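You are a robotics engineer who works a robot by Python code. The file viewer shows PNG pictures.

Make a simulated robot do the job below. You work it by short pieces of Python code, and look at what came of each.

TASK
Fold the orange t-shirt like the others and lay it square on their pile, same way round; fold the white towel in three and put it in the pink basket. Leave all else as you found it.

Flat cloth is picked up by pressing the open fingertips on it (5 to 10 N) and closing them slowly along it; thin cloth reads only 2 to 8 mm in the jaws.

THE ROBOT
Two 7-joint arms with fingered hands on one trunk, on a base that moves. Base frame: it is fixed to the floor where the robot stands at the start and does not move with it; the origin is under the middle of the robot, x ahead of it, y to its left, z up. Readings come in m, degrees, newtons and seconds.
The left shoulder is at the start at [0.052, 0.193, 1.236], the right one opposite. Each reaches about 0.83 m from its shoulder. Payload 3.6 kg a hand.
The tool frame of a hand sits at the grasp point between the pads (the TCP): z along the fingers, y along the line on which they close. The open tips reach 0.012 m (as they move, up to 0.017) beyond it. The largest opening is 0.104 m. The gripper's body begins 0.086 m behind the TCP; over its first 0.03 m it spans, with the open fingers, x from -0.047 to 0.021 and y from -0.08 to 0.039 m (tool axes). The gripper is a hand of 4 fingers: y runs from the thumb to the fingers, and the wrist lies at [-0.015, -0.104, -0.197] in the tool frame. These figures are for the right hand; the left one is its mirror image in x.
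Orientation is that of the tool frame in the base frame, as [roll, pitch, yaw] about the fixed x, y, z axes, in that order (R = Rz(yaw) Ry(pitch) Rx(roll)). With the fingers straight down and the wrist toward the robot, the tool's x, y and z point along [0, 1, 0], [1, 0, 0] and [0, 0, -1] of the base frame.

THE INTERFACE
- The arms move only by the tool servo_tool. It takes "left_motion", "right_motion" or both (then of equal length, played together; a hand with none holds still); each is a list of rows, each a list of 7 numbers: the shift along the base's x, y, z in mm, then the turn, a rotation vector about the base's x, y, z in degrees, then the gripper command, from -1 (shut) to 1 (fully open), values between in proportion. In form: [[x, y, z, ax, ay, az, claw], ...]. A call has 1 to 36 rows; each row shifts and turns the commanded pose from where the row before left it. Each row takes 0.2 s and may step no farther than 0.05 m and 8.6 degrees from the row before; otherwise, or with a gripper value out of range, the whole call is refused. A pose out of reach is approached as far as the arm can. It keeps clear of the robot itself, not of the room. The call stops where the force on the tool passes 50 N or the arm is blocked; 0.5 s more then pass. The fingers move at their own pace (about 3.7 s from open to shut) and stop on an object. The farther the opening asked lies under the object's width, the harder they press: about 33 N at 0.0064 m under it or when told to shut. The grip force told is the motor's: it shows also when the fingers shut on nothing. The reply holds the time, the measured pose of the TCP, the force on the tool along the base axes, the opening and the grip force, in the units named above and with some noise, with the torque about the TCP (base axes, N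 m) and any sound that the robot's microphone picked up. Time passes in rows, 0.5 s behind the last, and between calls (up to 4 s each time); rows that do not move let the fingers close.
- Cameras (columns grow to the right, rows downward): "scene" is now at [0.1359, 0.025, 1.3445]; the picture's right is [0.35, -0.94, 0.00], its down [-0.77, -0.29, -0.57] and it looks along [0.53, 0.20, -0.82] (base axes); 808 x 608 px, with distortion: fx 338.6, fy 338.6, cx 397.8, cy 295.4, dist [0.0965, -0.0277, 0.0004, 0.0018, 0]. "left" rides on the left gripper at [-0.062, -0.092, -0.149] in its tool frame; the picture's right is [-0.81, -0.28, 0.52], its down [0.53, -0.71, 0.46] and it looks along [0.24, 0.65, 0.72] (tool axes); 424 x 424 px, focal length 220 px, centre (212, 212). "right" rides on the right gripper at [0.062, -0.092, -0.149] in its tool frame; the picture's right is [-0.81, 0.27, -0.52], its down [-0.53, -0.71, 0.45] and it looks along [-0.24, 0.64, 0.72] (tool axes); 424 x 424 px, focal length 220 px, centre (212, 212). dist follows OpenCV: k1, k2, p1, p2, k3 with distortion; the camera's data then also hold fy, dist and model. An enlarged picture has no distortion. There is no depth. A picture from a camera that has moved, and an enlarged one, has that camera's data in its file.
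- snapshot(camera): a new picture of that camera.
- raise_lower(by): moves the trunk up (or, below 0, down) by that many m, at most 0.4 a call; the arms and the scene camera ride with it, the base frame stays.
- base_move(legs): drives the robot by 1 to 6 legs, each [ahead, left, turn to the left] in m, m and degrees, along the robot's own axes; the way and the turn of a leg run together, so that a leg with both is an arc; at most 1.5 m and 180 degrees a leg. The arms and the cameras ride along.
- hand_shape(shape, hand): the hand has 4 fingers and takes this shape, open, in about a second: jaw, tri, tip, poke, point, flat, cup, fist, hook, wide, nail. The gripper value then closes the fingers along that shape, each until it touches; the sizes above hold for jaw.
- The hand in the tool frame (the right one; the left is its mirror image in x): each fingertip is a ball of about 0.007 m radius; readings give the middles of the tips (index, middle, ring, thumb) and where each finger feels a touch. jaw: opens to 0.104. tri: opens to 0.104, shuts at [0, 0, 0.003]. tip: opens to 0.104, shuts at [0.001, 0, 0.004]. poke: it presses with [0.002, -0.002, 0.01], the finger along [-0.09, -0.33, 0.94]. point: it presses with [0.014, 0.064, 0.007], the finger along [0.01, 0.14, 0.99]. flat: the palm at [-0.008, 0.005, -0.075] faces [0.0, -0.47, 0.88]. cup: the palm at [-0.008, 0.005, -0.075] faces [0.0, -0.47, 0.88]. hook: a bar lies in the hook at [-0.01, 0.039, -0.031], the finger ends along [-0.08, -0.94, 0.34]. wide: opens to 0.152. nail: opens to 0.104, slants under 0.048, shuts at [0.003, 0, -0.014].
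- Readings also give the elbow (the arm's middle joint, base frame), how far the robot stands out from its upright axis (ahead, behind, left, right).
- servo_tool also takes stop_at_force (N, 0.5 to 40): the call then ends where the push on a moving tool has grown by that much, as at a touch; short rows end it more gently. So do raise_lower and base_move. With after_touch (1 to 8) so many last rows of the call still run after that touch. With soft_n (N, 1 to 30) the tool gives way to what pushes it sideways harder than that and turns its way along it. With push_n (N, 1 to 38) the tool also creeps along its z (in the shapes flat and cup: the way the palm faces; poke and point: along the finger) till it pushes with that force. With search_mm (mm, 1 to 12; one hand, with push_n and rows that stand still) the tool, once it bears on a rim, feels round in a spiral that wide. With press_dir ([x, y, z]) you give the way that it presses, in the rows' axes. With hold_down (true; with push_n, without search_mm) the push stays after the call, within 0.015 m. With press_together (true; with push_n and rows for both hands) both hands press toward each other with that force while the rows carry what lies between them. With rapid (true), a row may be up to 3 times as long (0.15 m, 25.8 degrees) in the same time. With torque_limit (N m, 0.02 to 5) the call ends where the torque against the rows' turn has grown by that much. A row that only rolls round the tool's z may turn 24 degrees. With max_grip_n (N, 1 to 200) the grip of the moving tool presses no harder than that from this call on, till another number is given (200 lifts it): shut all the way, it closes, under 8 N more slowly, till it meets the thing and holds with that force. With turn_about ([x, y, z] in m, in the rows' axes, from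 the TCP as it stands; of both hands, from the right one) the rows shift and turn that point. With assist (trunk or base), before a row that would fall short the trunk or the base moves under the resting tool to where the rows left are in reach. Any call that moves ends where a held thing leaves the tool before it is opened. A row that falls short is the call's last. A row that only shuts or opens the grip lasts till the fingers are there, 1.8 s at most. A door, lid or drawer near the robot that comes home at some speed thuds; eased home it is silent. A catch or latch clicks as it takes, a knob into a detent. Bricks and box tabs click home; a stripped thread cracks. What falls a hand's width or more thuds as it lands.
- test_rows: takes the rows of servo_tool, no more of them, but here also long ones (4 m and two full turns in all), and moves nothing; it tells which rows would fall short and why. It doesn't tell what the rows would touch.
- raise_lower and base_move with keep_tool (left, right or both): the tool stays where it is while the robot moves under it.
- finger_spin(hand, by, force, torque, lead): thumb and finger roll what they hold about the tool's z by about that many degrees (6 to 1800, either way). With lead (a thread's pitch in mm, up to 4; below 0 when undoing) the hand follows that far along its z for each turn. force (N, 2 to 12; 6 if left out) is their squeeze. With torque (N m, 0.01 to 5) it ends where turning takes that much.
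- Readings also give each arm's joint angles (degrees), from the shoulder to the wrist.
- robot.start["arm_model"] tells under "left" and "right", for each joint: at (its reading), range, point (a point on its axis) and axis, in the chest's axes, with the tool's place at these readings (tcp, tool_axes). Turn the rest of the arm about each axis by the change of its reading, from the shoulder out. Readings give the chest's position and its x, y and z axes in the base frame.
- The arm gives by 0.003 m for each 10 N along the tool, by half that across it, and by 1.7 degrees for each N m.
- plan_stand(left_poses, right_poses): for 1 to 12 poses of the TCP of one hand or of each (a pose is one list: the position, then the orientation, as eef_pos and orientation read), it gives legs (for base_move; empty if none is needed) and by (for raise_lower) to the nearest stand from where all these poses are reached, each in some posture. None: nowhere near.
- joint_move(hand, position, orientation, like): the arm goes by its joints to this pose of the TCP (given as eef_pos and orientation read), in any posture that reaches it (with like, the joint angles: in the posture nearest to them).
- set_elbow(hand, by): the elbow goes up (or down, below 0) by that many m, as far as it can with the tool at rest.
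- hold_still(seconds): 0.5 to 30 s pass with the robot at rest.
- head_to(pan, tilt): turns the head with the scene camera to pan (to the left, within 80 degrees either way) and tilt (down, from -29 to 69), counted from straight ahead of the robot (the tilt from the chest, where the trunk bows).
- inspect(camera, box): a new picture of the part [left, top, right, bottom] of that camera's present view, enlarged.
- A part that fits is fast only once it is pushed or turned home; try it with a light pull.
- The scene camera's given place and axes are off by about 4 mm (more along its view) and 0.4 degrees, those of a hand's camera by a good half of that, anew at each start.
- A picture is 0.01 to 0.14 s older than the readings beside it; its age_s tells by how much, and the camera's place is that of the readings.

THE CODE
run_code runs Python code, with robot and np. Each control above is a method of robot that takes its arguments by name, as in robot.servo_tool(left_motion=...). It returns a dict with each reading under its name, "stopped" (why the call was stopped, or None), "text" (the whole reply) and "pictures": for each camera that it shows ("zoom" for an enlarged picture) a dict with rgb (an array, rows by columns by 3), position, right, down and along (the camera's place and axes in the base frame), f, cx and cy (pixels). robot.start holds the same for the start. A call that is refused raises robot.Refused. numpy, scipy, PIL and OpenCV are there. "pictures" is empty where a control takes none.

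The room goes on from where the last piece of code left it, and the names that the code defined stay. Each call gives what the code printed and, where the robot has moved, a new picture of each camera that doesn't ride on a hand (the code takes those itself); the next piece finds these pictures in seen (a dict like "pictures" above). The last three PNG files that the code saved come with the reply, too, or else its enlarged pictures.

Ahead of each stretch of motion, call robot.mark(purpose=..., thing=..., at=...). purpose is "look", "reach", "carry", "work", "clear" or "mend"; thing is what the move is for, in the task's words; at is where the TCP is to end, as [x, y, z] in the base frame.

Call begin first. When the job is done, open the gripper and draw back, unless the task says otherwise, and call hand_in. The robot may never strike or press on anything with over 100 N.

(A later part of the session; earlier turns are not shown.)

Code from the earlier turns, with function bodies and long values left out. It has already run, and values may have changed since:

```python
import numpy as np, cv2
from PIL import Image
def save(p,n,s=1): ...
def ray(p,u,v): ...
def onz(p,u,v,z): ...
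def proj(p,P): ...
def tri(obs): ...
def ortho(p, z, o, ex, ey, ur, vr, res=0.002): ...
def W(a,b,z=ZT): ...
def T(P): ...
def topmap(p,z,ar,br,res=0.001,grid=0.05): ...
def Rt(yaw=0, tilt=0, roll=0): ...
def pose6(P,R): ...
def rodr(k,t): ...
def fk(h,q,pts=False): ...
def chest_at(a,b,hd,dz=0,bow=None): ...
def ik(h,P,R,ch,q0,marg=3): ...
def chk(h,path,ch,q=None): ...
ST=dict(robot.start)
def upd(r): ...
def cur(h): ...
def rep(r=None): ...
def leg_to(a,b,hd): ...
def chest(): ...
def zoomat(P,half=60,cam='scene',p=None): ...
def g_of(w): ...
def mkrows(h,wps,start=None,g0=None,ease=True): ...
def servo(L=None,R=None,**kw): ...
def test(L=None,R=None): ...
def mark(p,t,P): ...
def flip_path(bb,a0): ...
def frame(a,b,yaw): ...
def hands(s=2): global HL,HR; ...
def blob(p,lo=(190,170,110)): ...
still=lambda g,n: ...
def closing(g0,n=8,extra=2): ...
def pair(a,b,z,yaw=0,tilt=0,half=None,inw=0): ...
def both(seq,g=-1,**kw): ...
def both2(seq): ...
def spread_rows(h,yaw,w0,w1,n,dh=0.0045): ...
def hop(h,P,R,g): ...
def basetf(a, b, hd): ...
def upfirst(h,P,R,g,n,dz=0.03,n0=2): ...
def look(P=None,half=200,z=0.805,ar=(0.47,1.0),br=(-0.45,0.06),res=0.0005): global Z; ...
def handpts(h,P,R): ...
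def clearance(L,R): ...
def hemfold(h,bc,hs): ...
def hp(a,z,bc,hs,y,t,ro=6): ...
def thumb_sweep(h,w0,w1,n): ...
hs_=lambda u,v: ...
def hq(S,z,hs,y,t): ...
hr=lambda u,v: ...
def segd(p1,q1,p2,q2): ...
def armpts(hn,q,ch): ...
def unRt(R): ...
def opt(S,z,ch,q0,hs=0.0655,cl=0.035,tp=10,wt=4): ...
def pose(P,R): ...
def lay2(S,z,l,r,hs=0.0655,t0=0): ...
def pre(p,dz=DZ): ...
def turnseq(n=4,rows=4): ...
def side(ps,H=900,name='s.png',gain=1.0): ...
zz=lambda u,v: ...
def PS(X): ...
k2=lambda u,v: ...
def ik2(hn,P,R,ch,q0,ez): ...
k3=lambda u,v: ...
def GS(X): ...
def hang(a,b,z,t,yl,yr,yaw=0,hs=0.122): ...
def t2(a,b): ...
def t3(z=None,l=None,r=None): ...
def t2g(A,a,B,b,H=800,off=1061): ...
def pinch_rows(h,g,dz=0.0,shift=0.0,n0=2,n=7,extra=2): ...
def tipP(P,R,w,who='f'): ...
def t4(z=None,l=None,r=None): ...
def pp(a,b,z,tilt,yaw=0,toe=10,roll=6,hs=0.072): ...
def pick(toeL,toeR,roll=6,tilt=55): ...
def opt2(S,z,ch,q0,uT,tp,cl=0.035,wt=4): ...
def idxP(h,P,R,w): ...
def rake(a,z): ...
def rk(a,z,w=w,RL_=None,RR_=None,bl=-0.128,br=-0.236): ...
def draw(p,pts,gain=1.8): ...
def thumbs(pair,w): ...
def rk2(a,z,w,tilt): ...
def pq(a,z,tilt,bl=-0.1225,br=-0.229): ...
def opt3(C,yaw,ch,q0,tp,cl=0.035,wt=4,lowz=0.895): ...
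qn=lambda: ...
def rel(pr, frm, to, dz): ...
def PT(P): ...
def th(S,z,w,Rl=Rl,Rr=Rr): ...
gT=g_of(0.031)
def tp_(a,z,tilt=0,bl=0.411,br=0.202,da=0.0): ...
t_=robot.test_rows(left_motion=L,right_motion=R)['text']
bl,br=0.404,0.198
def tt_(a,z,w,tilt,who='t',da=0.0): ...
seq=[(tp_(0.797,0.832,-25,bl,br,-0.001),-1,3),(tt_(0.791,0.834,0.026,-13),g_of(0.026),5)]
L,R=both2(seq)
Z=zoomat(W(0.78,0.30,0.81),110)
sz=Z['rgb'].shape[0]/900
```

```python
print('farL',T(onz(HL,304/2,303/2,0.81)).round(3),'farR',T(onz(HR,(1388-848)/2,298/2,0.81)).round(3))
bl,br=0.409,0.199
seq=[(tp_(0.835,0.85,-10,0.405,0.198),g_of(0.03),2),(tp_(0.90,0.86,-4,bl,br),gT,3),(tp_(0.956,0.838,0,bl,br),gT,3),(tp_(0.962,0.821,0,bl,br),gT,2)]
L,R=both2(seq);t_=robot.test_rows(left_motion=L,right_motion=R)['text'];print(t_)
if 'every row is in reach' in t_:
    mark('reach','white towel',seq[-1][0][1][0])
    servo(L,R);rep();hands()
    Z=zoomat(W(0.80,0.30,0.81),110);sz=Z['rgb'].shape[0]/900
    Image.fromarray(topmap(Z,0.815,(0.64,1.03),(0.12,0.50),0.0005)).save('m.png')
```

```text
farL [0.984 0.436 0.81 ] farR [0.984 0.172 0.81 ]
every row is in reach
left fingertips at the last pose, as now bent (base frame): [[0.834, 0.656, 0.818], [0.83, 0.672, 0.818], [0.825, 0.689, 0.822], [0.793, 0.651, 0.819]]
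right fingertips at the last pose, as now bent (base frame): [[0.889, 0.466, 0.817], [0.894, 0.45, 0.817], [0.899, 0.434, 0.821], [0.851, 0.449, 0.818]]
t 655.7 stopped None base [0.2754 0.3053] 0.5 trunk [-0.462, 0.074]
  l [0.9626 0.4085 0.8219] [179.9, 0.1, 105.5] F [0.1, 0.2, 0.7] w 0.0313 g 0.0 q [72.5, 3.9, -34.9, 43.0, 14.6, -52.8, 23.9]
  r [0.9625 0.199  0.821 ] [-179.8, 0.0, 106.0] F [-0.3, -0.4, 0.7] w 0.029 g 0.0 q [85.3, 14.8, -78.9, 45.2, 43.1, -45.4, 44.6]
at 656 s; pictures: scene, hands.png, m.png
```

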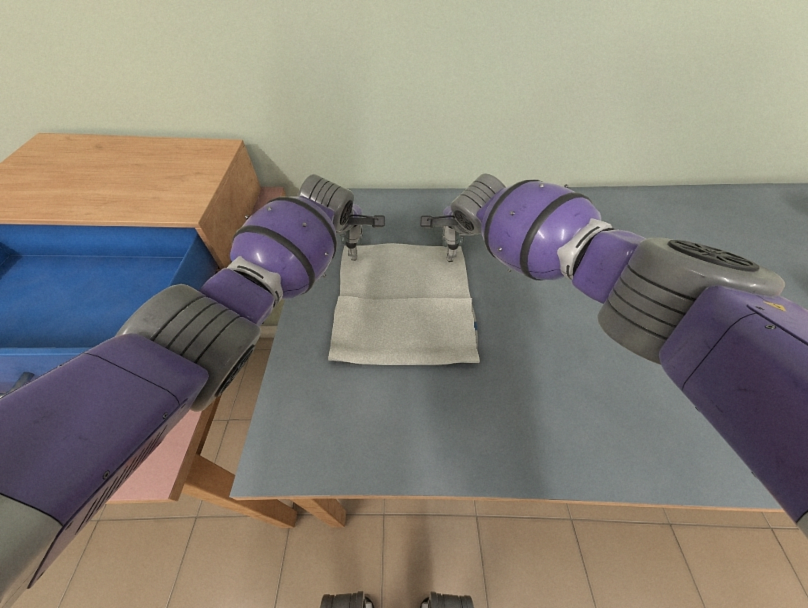

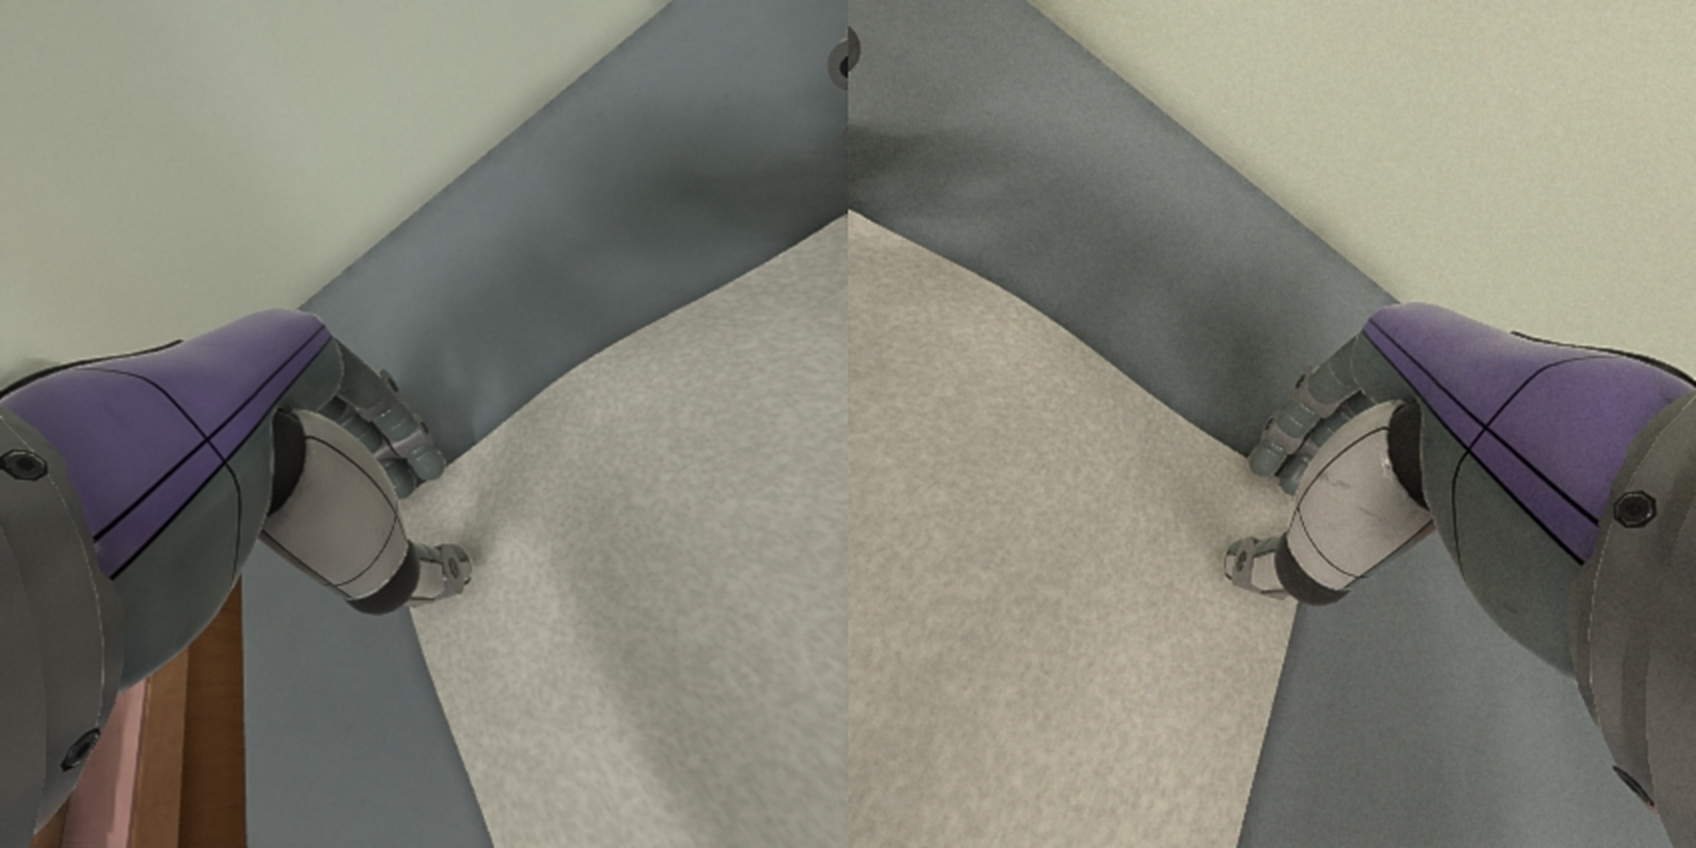

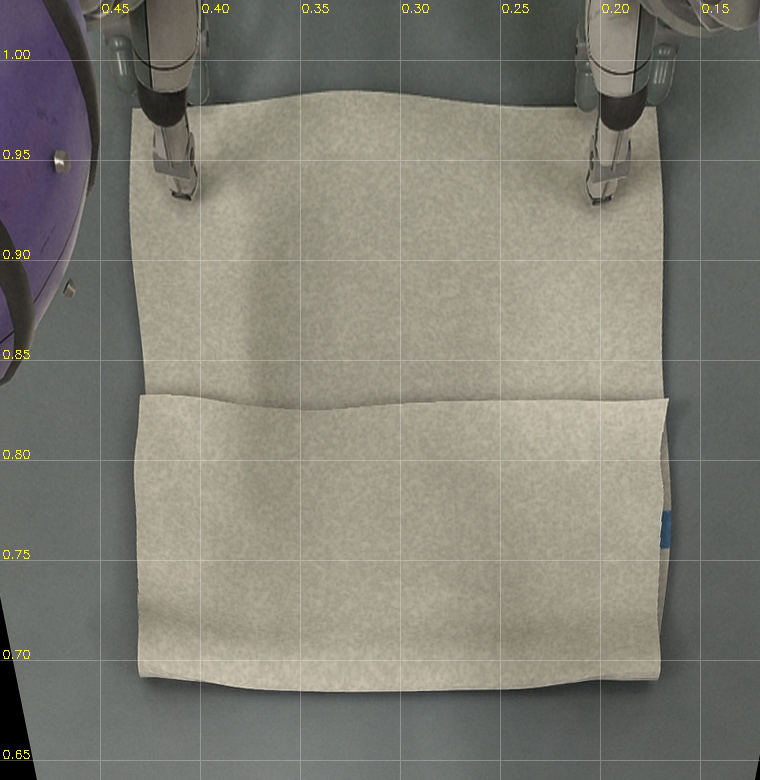

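```python
mark('work','white towel',W(0.954,0.199,0.812))
L=pinch_rows('left',gT,-0.005,-0.008,n0=4,n=8,extra=1);R=pinch_rows('right',gT,-0.004,-0.008,n0=4,n=8,extra=1)
servo(L,R,push_n=7);rep();hands()
Z=zoomat(W(0.84,0.30,0.81),110);sz=Z['rgb'].shape[0]/900
Image.fromarray(topmap(Z,0.815,(0.64,1.03),(0.12,0.50),0.0005)).save('m.png')
```

```text
t 658.8 stopped None base [0.2754 0.3053] 0.5 trunk [-0.462, 0.074]
  l [0.955  0.4072 0.8138] [179.4, 0.2, 105.4] F [0.5, 0.2, 8.3] w 0.0065 g 33.3 q [70.3, 4.5, -34.9, 45.4, 13.6, -52.5, 24.9]
  r [0.9553 0.1995 0.8137] [179.7, -0.2, 105.9] F [0.7, -0.2, 9.1] w 0.0072 g 32.9 q [83.9, 15.8, -78.9, 47.3, 41.0, -45.1, 46.8]
at 659 s; pictures: scene, hands.png, m.png
```

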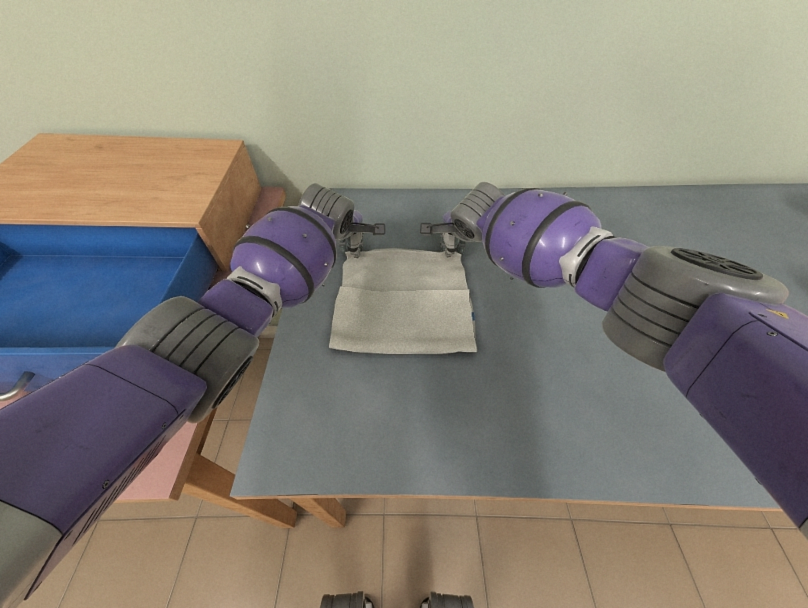

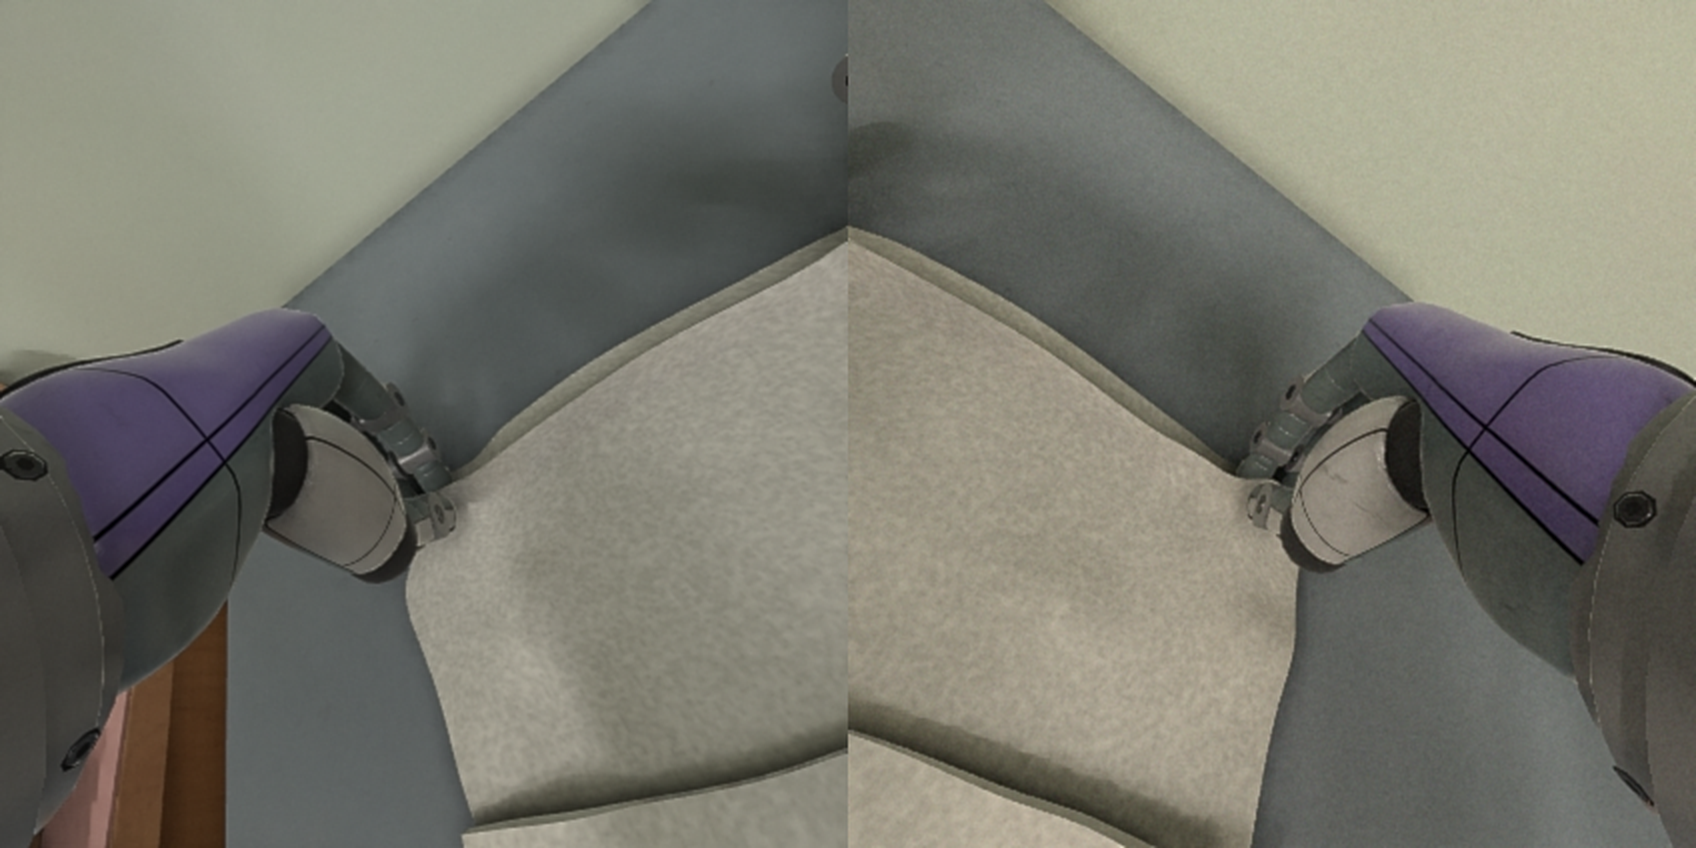

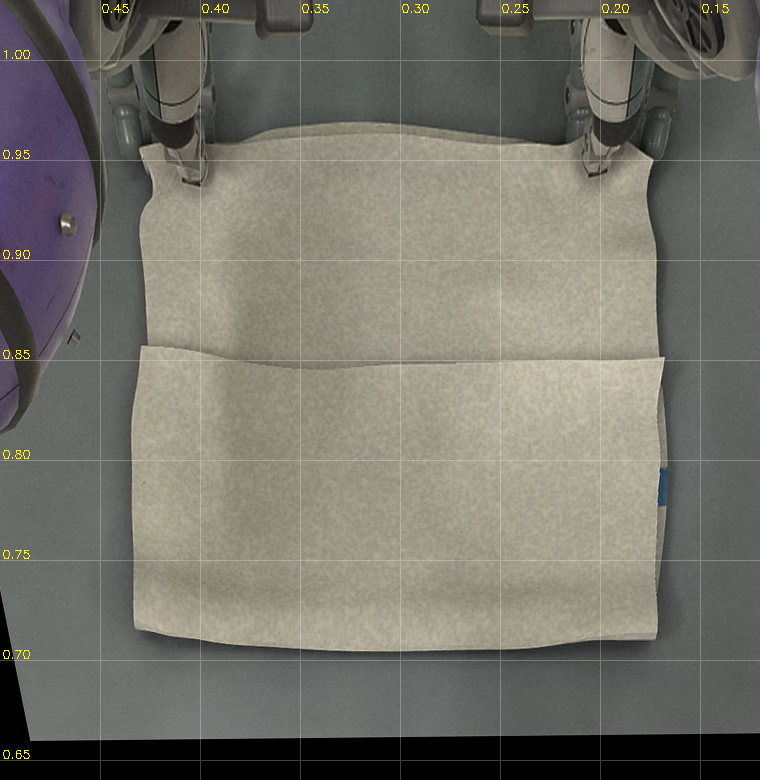

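```python
bl,br=0.406,0.200
seq=[(tp_(0.946,0.84,0,bl,br),3),(tp_(0.908,0.869,5,bl,br),3),(tp_(0.855,0.881,13,bl,br),3),(tp_(0.803,0.869,21,bl,br),3),(tp_(0.772,0.847,27,bl,br),3)]
L,R=both(seq);t_=robot.test_rows(left_motion=L,right_motion=R)['text'];print(t_)
if 'every row is in reach' in t_:
    mark('work','white towel',seq[-1][0][1][0])
    servo(L,R);rep();hands();print(T(np.array(ST['left_elbow'])),T(np.array(ST['right_elbow'])))
    Z=zoomat(W(0.79,0.30,0.81),110);sz=Z['rgb'].shape[0]/900
    Image.fromarray(topmap(Z,0.82,(0.64,0.95),(0.12,0.50),0.0004)).save('m.png')
```

```text
every row is in reach
left fingertips at the last pose, as now bent (base frame): [[0.644, 0.601, 0.844], [0.636, 0.616, 0.844], [0.627, 0.631, 0.845], [0.628, 0.6, 0.841]]
right fingertips at the last pose, as now bent (base frame): [[0.697, 0.415, 0.845], [0.7, 0.396, 0.845], [0.699, 0.378, 0.845], [0.687, 0.404, 0.845]]
t 662.4 stopped None base [0.2755 0.3053] 0.5 trunk [-0.462, 0.074]
  l [0.7706 0.4072 0.8424] [153.3, 0.0, 106.1] F [0.1, 0.1, 0.5] w 0.0042 g 33.4 q [25.2, 22.9, -36.6, 113.1, -25.8, -55.3, 52.6]
  r [0.7709 0.1993 0.8424] [153.3, 0.2, 105.8] F [-1.1, 0.1, -0.8] w 0.003 g 33.2 q [62.0, 43.2, -84.6, 114.0, -20.9, -71.2, 93.2]
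[0.3667 0.6047 0.942 ] [ 0.4928 -0.0769  1.048 ]
at 663 s; pictures: scene, hands.png, m.png
```

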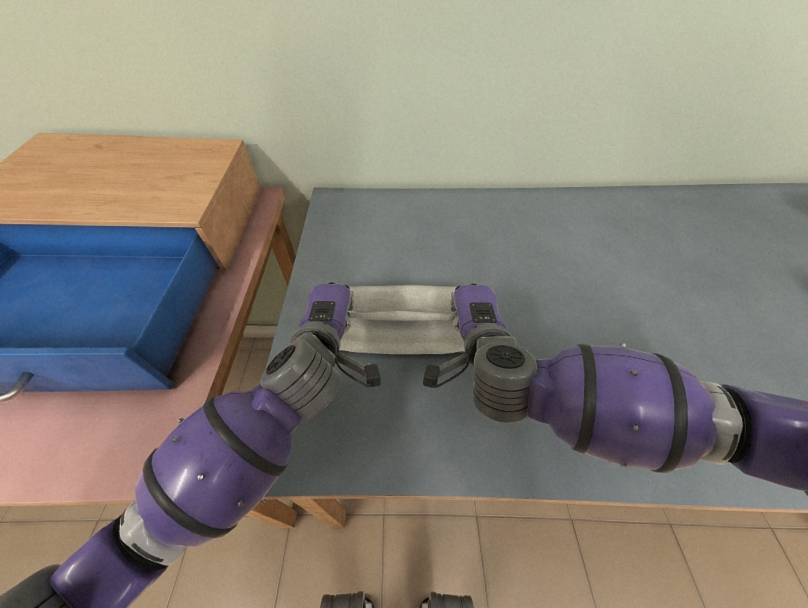

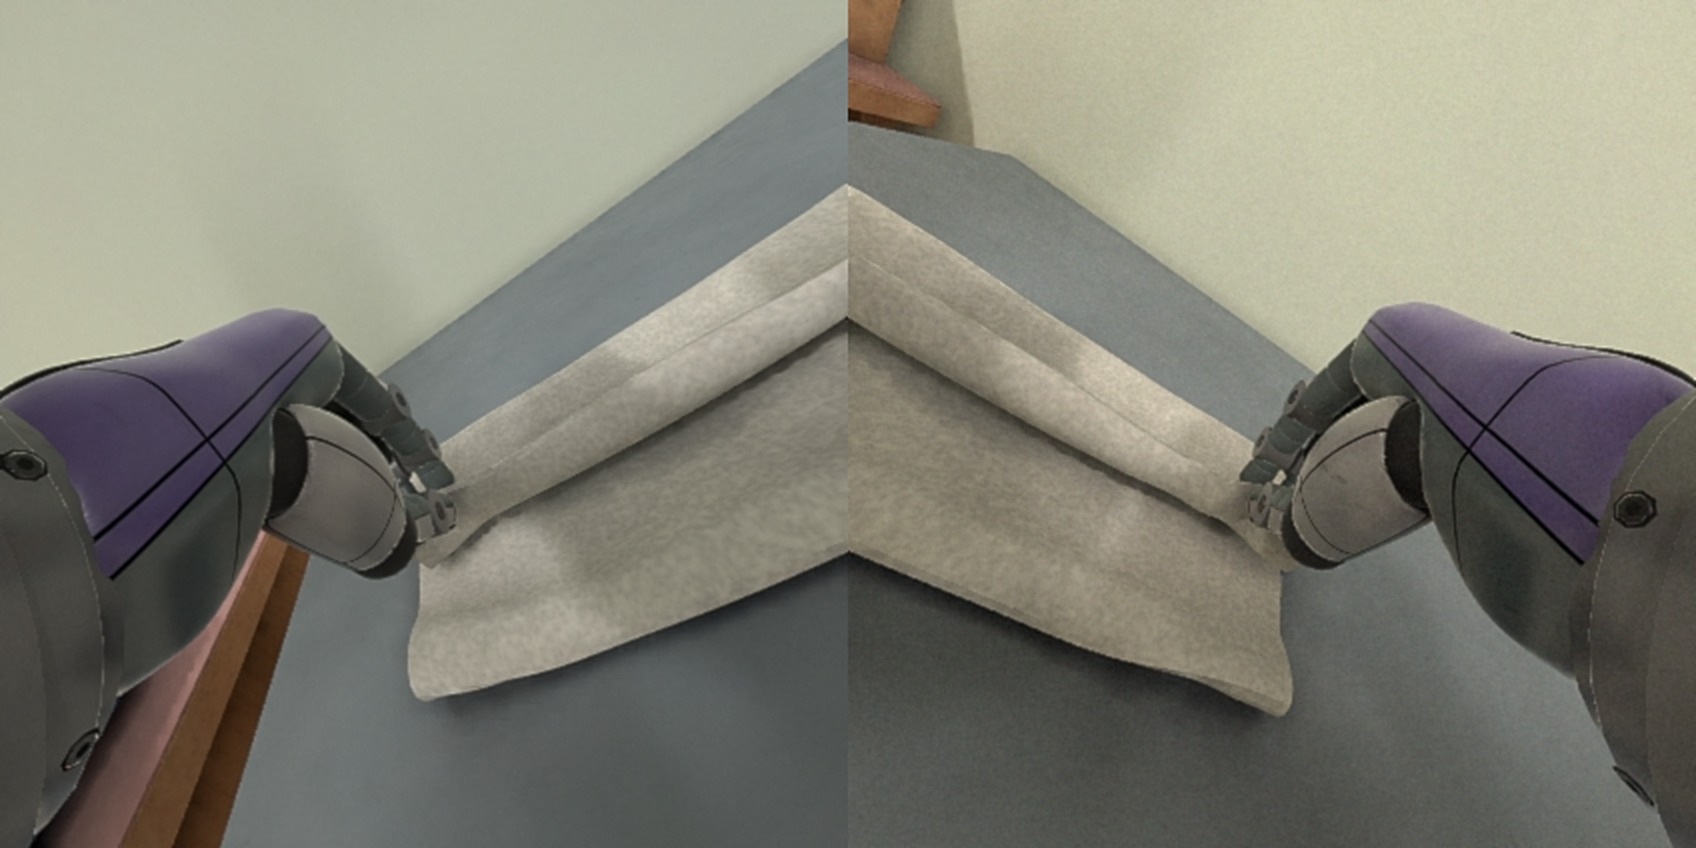

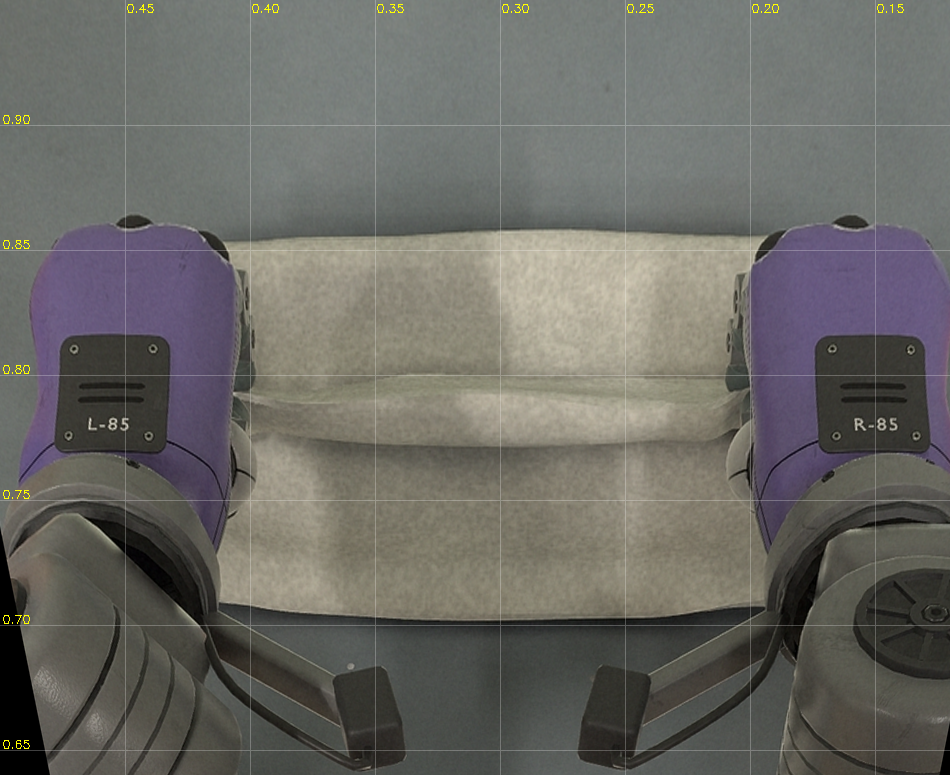

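```python
seq=[(tt_(0.775,0.846,0.016,20,'f'),g_of(0.018),3),(tt_(0.765,0.847,0.04,9,'f'),g_of(0.04),5)]
L,R=both2(seq)
mark('work','white towel',seq[-1][0][1][0])
servo(L,R);rep();hands()
Z=zoomat(W(0.79,0.30,0.81),110);sz=Z['rgb'].shape[0]/900
Image.fromarray(topmap(Z,0.825,(0.64,0.95),(0.12,0.50),0.0004)).save('m.png')
```

```text
t 664.5 stopped None base [0.2754 0.3053] 0.5 trunk [-0.462, 0.074]
  l [0.7377 0.4061 0.847 ] [170.9, 0.0, 106.2] F [0.0, -0.1, 0.5] w 0.0371 g 0.1 q [31.2, 23.5, -36.3, 118.7, -5.3, -76.4, 43.1]
  r [0.737  0.2    0.8463] [170.9, 0.1, 105.9] F [-0.5, -0.2, 0.0] w 0.038 g 0.0 q [67.6, 44.9, -82.2, 119.7, 5.5, -75.7, 83.4]
at 665 s; pictures: scene, hands.png, m.png
```

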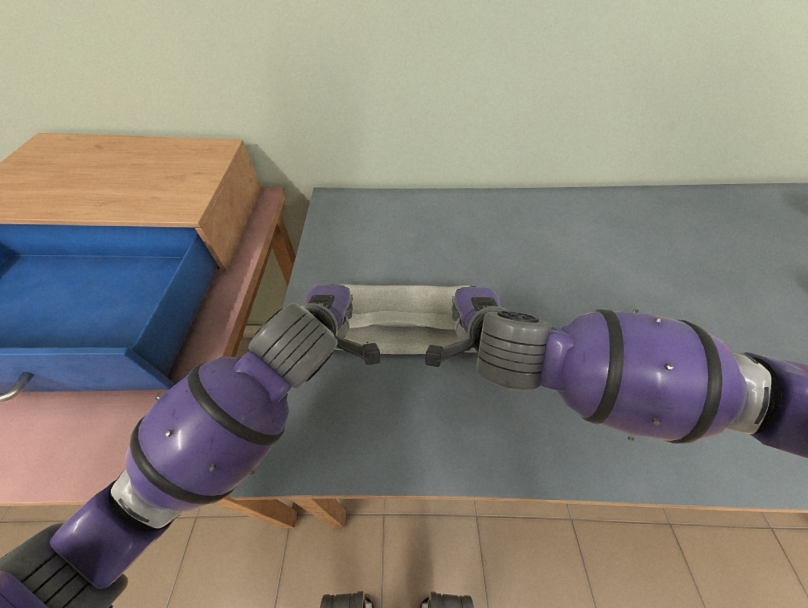

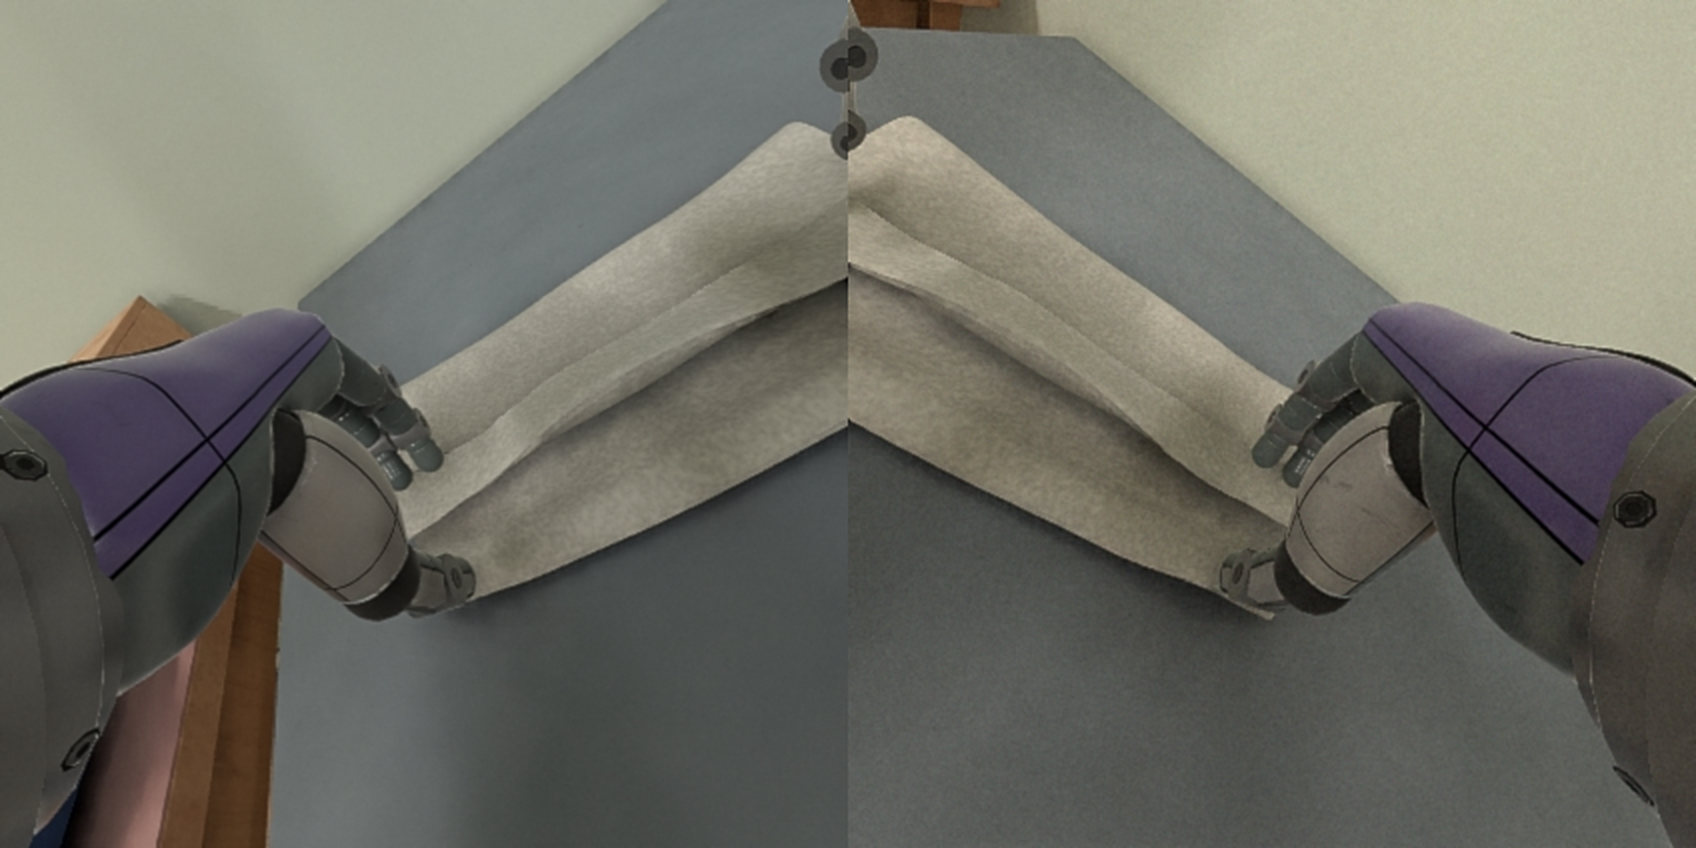

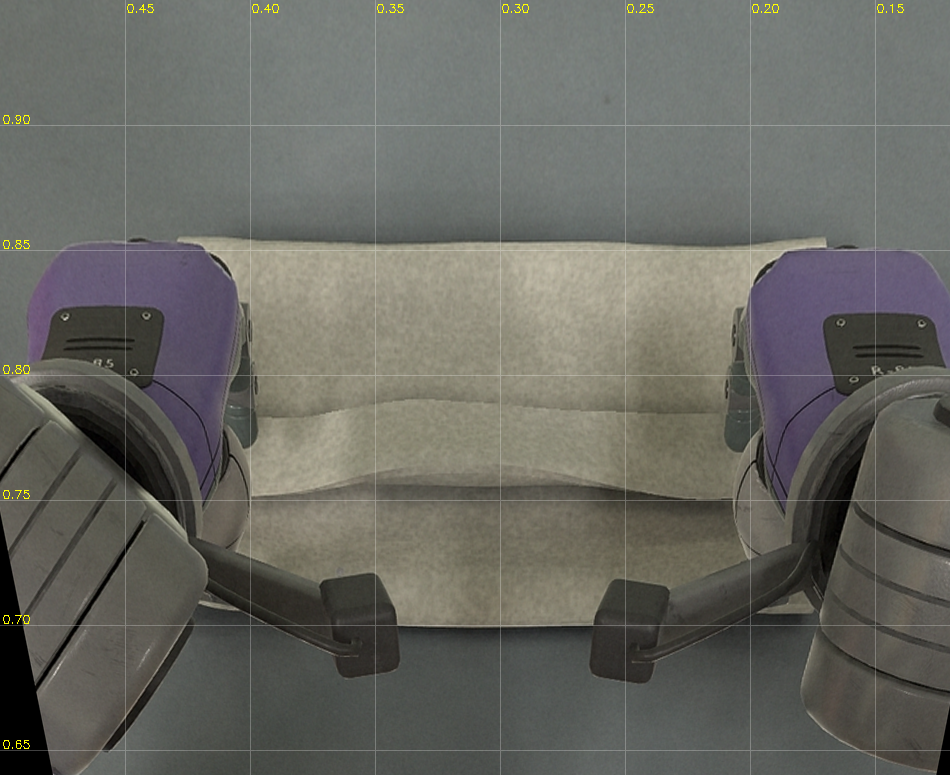

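```python
ZL=robot.inspect(camera='left',box=[170,90,424,344])['pictures']['zoom']
ZR=robot.inspect(camera='right',box=[0,90,254,344])['pictures']['zoom']
side([ZL,ZR],900,'zz.png',1.3)
cs=T(Z['position'])
def scene_a(a0,z): return cs[0]+(a0-cs[0])*(cs[2]-z)/(cs[2]-0.825)
for nm,p,uv,a0 in[('edgeL',HL,(480,432),0.7835),('edgeL2',HL,(548,378),0.790),('edgeR',HR,(1200-848,432),0.785),('edgeR2',HR,(1080-848,345),0.788),('foldL',HL,(490,484),0.752),('foldR',HR,(1220-848,487),0.751),('fold2L',HL,(520,320),0.853)]:
    print(nm,[(z,T(onz(p,uv[0]/2,uv[1]/2,z))[:2].round(3).tolist(),round(scene_a(a0,z),3)) for z in(0.82,0.83,0.84)])
for h in('left','right'):
    P,R_=cur(h);print(h,[T(P+R_@np.array(p)).round(3) for p in ST[h+'_fingertips']])
```

```text
edgeL [(0.82, [0.789, 0.379], np.float64(0.787)), (0.83, [0.779, 0.377], np.float64(0.78)), (0.84, [0.769, 0.375], np.float64(0.773))]
edgeL2 [(0.82, [0.796, 0.335], np.float64(0.794)), (0.83, [0.786, 0.336], np.float64(0.786)), (0.84, [0.775, 0.336], np.float64(0.779))]
edgeR [(0.82, [0.779, 0.235], np.float64(0.789)), (0.83, [0.769, 0.237], np.float64(0.781)), (0.84, [0.76, 0.238], np.float64(0.774))]
edgeR2 [(0.82, [0.787, 0.305], np.float64(0.792)), (0.83, [0.776, 0.302], np.float64(0.784)), (0.84, [0.766, 0.3], np.float64(0.777))]
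foldL [(0.82, [0.756, 0.385], np.float64(0.755)), (0.83, [0.748, 0.382], np.float64(0.749)), (0.84, [0.739, 0.38], np.float64(0.742))]
foldR [(0.82, [0.755, 0.215], np.float64(0.754)), (0.83, [0.747, 0.218], np.float64(0.748)), (0.84, [0.739, 0.221], np.float64(0.741))]
fold2L [(0.82, [0.853, 0.329], np.float64(0.857)), (0.83, [0.839, 0.33], np.float64(0.849)), (0.84, [0.825, 0.331], np.float64(0.841))]
left [array([0.764, 0.4  , 0.847]), array([0.765, 0.417, 0.848]), array([0.766, 0.434, 0.851]), array([0.711, 0.407, 0.839])]
right [array([0.764, 0.207, 0.847]), array([0.764, 0.189, 0.847]), array([0.764, 0.172, 0.851]), array([0.71 , 0.199, 0.839])]
at 665 s; pictures: zz.png
```

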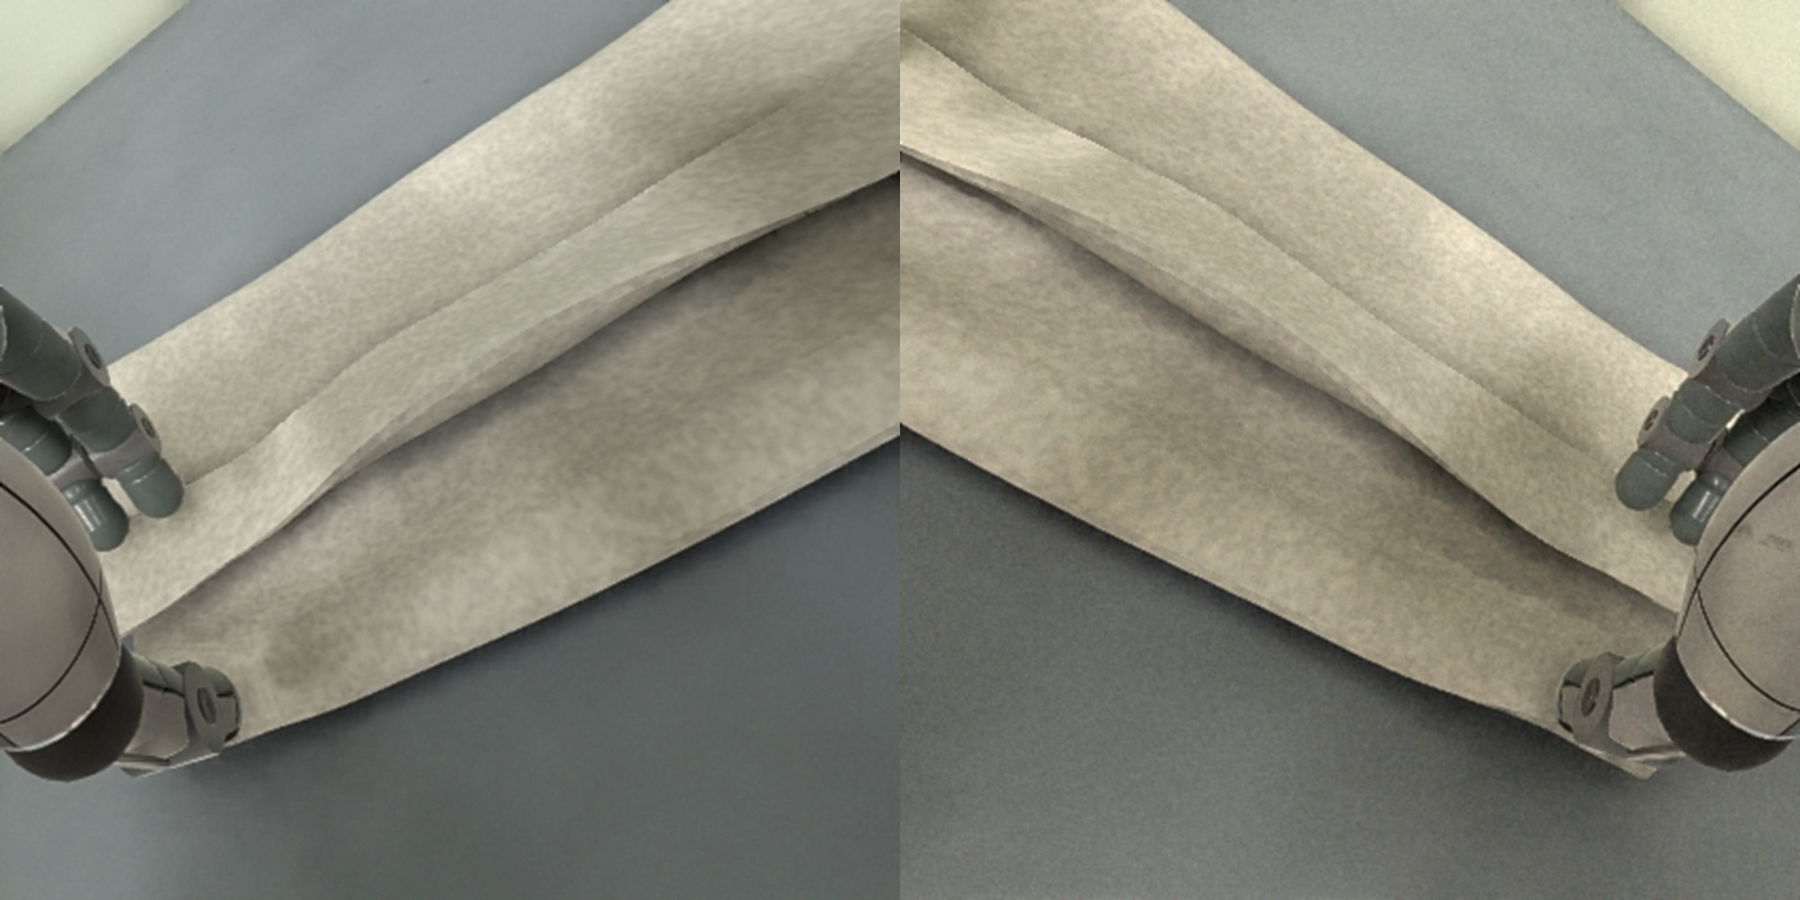

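```python
g4=g_of(0.04)
seq=[(tt_(0.792,0.841,0.04,0,'f'),g4,3),(tt_(0.796,0.829,0.04,-8,'f'),g4,2),(tt_(0.775,0.8275,0.04,-10,'f'),g4,3),(tt_(0.745,0.829,0.04,-10,'f'),g4,4)]
L,R=both2(seq)
mark('work','white towel',seq[-1][0][1][0])
servo(L,R);rep();hands()
Z=zoomat(W(0.79,0.30,0.81),110);sz=Z['rgb'].shape[0]/900
Image.fromarray(topmap(Z,0.825,(0.64,0.95),(0.12,0.50),0.0004)).save('m.png')
```

```text
t 667.2 stopped None base [0.2754 0.3053] 0.5 trunk [-0.462, 0.074]
  l [0.7189 0.4062 0.8367] [-169.8, 0.3, 105.8] F [0.1, 0.1, 0.3] w 0.0373 g 0.0 q [38.8, 20.0, -33.3, 112.5, 11.4, -92.8, 37.0]
  r [0.7185 0.1998 0.8384] [-170.1, -0.2, 105.8] F [0.6, -0.6, 0.9] w 0.0382 g 0.0 q [73.3, 43.0, -79.5, 114.0, 32.3, -77.6, 73.8]
at 667 s; pictures: scene, hands.png, m.png
```

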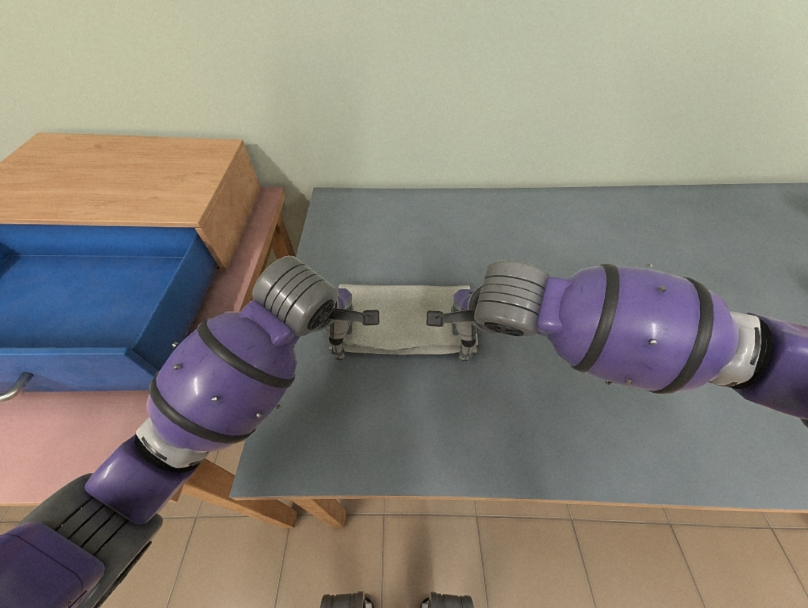

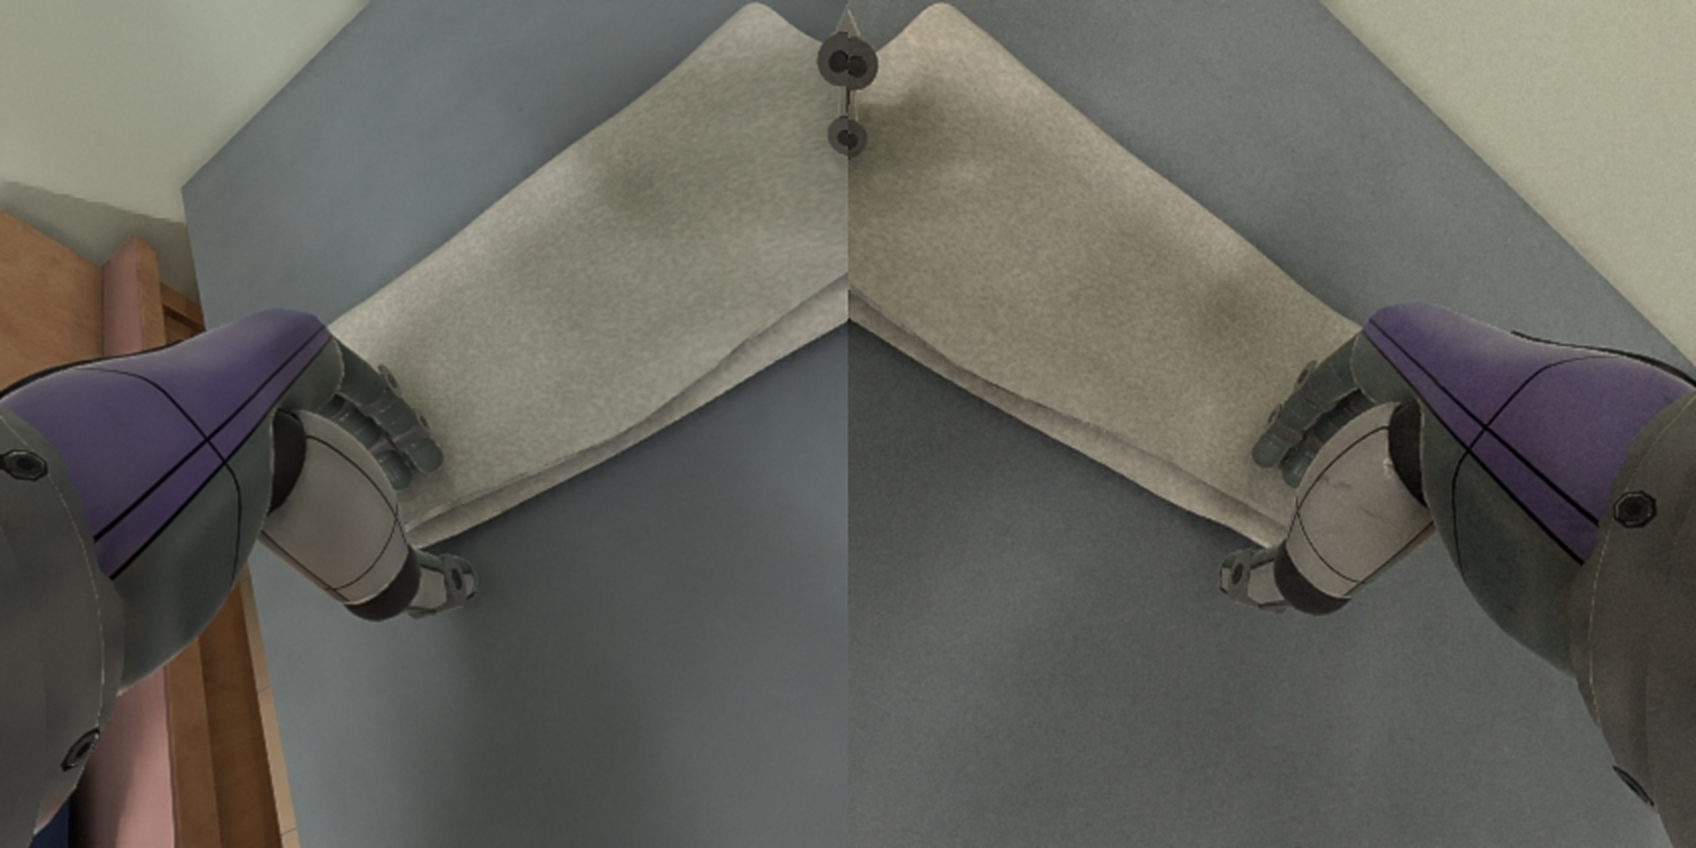

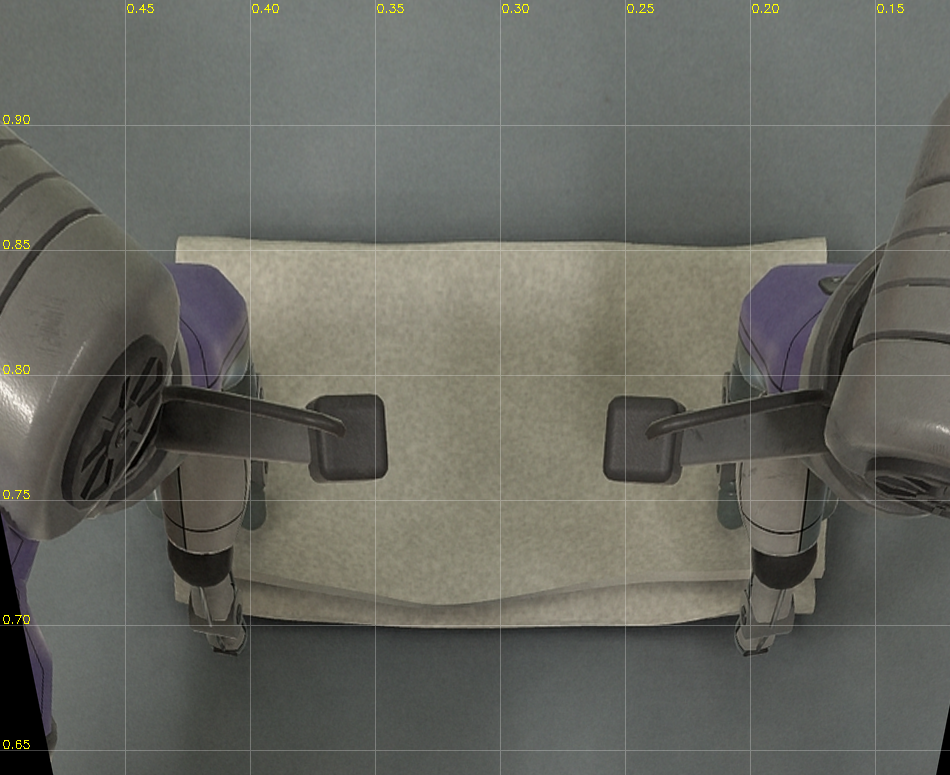

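```python
for z in(0.812,0.82):
    print(z,T(onz(HL,440/2,538/2,z)).round(3),T(onz(HR,(1255-848)/2,537/2,z)).round(3),'top edge',T(onz(HL,440/2,513/2,z+0.01)).round(3),T(onz(HR,(1255-848)/2,503/2,z+0.01)).round(3))
```

```text
0.812 [0.714 0.416 0.812] [0.713 0.191 0.812] top edge [0.721 0.408 0.822] [0.724 0.201 0.822]
0.82 [0.712 0.413 0.82 ] [0.711 0.194 0.82 ] top edge [0.718 0.405 0.83 ] [0.721 0.203 0.83 ]
at 667 s; pictures: none, as the robot has not moved
```

```python
seq=[(tp_(0.726,0.843,-3,bl,br),g4,2),(tp_(0.734,0.838,3,bl,br),g4,2),(tp_(0.734,0.823,4,bl,br),g4,3)]
L,R=both2(seq)
mark('reach','white towel',seq[-1][0][1][0])
servo(L,R);rep();hands()
for h in('left','right'):
    P,R_=cur(h);print(h,[T(P+R_@np.array(p)).round(3) for p in ST[h+'_fingertips']])
```

```text
t 669.3 stopped None base [0.2754 0.3053] 0.5 trunk [-0.462, 0.074]
  l [0.7335 0.4062 0.8237] [175.9, -0.4, 105.8] F [0.1, 0.2, 1.2] w 0.0374 g 0.1 q [32.4, 23.0, -36.8, 114.7, -1.8, -77.3, 42.2]
  r [0.7347 0.2003 0.8232] [176.1, 0.2, 105.9] F [-0.6, -0.4, 0.9] w 0.0382 g 0.1 q [68.5, 43.5, -83.2, 115.4, 11.0, -73.4, 82.0]
left [array([0.761, 0.401, 0.822]), array([0.761, 0.417, 0.822]), array([0.762, 0.434, 0.826]), array([0.706, 0.407, 0.818])]
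right [array([0.762, 0.207, 0.821]), array([0.761, 0.189, 0.821]), array([0.762, 0.172, 0.825]), array([0.707, 0.2  , 0.818])]
at 669 s; pictures: scene, hands.png
```

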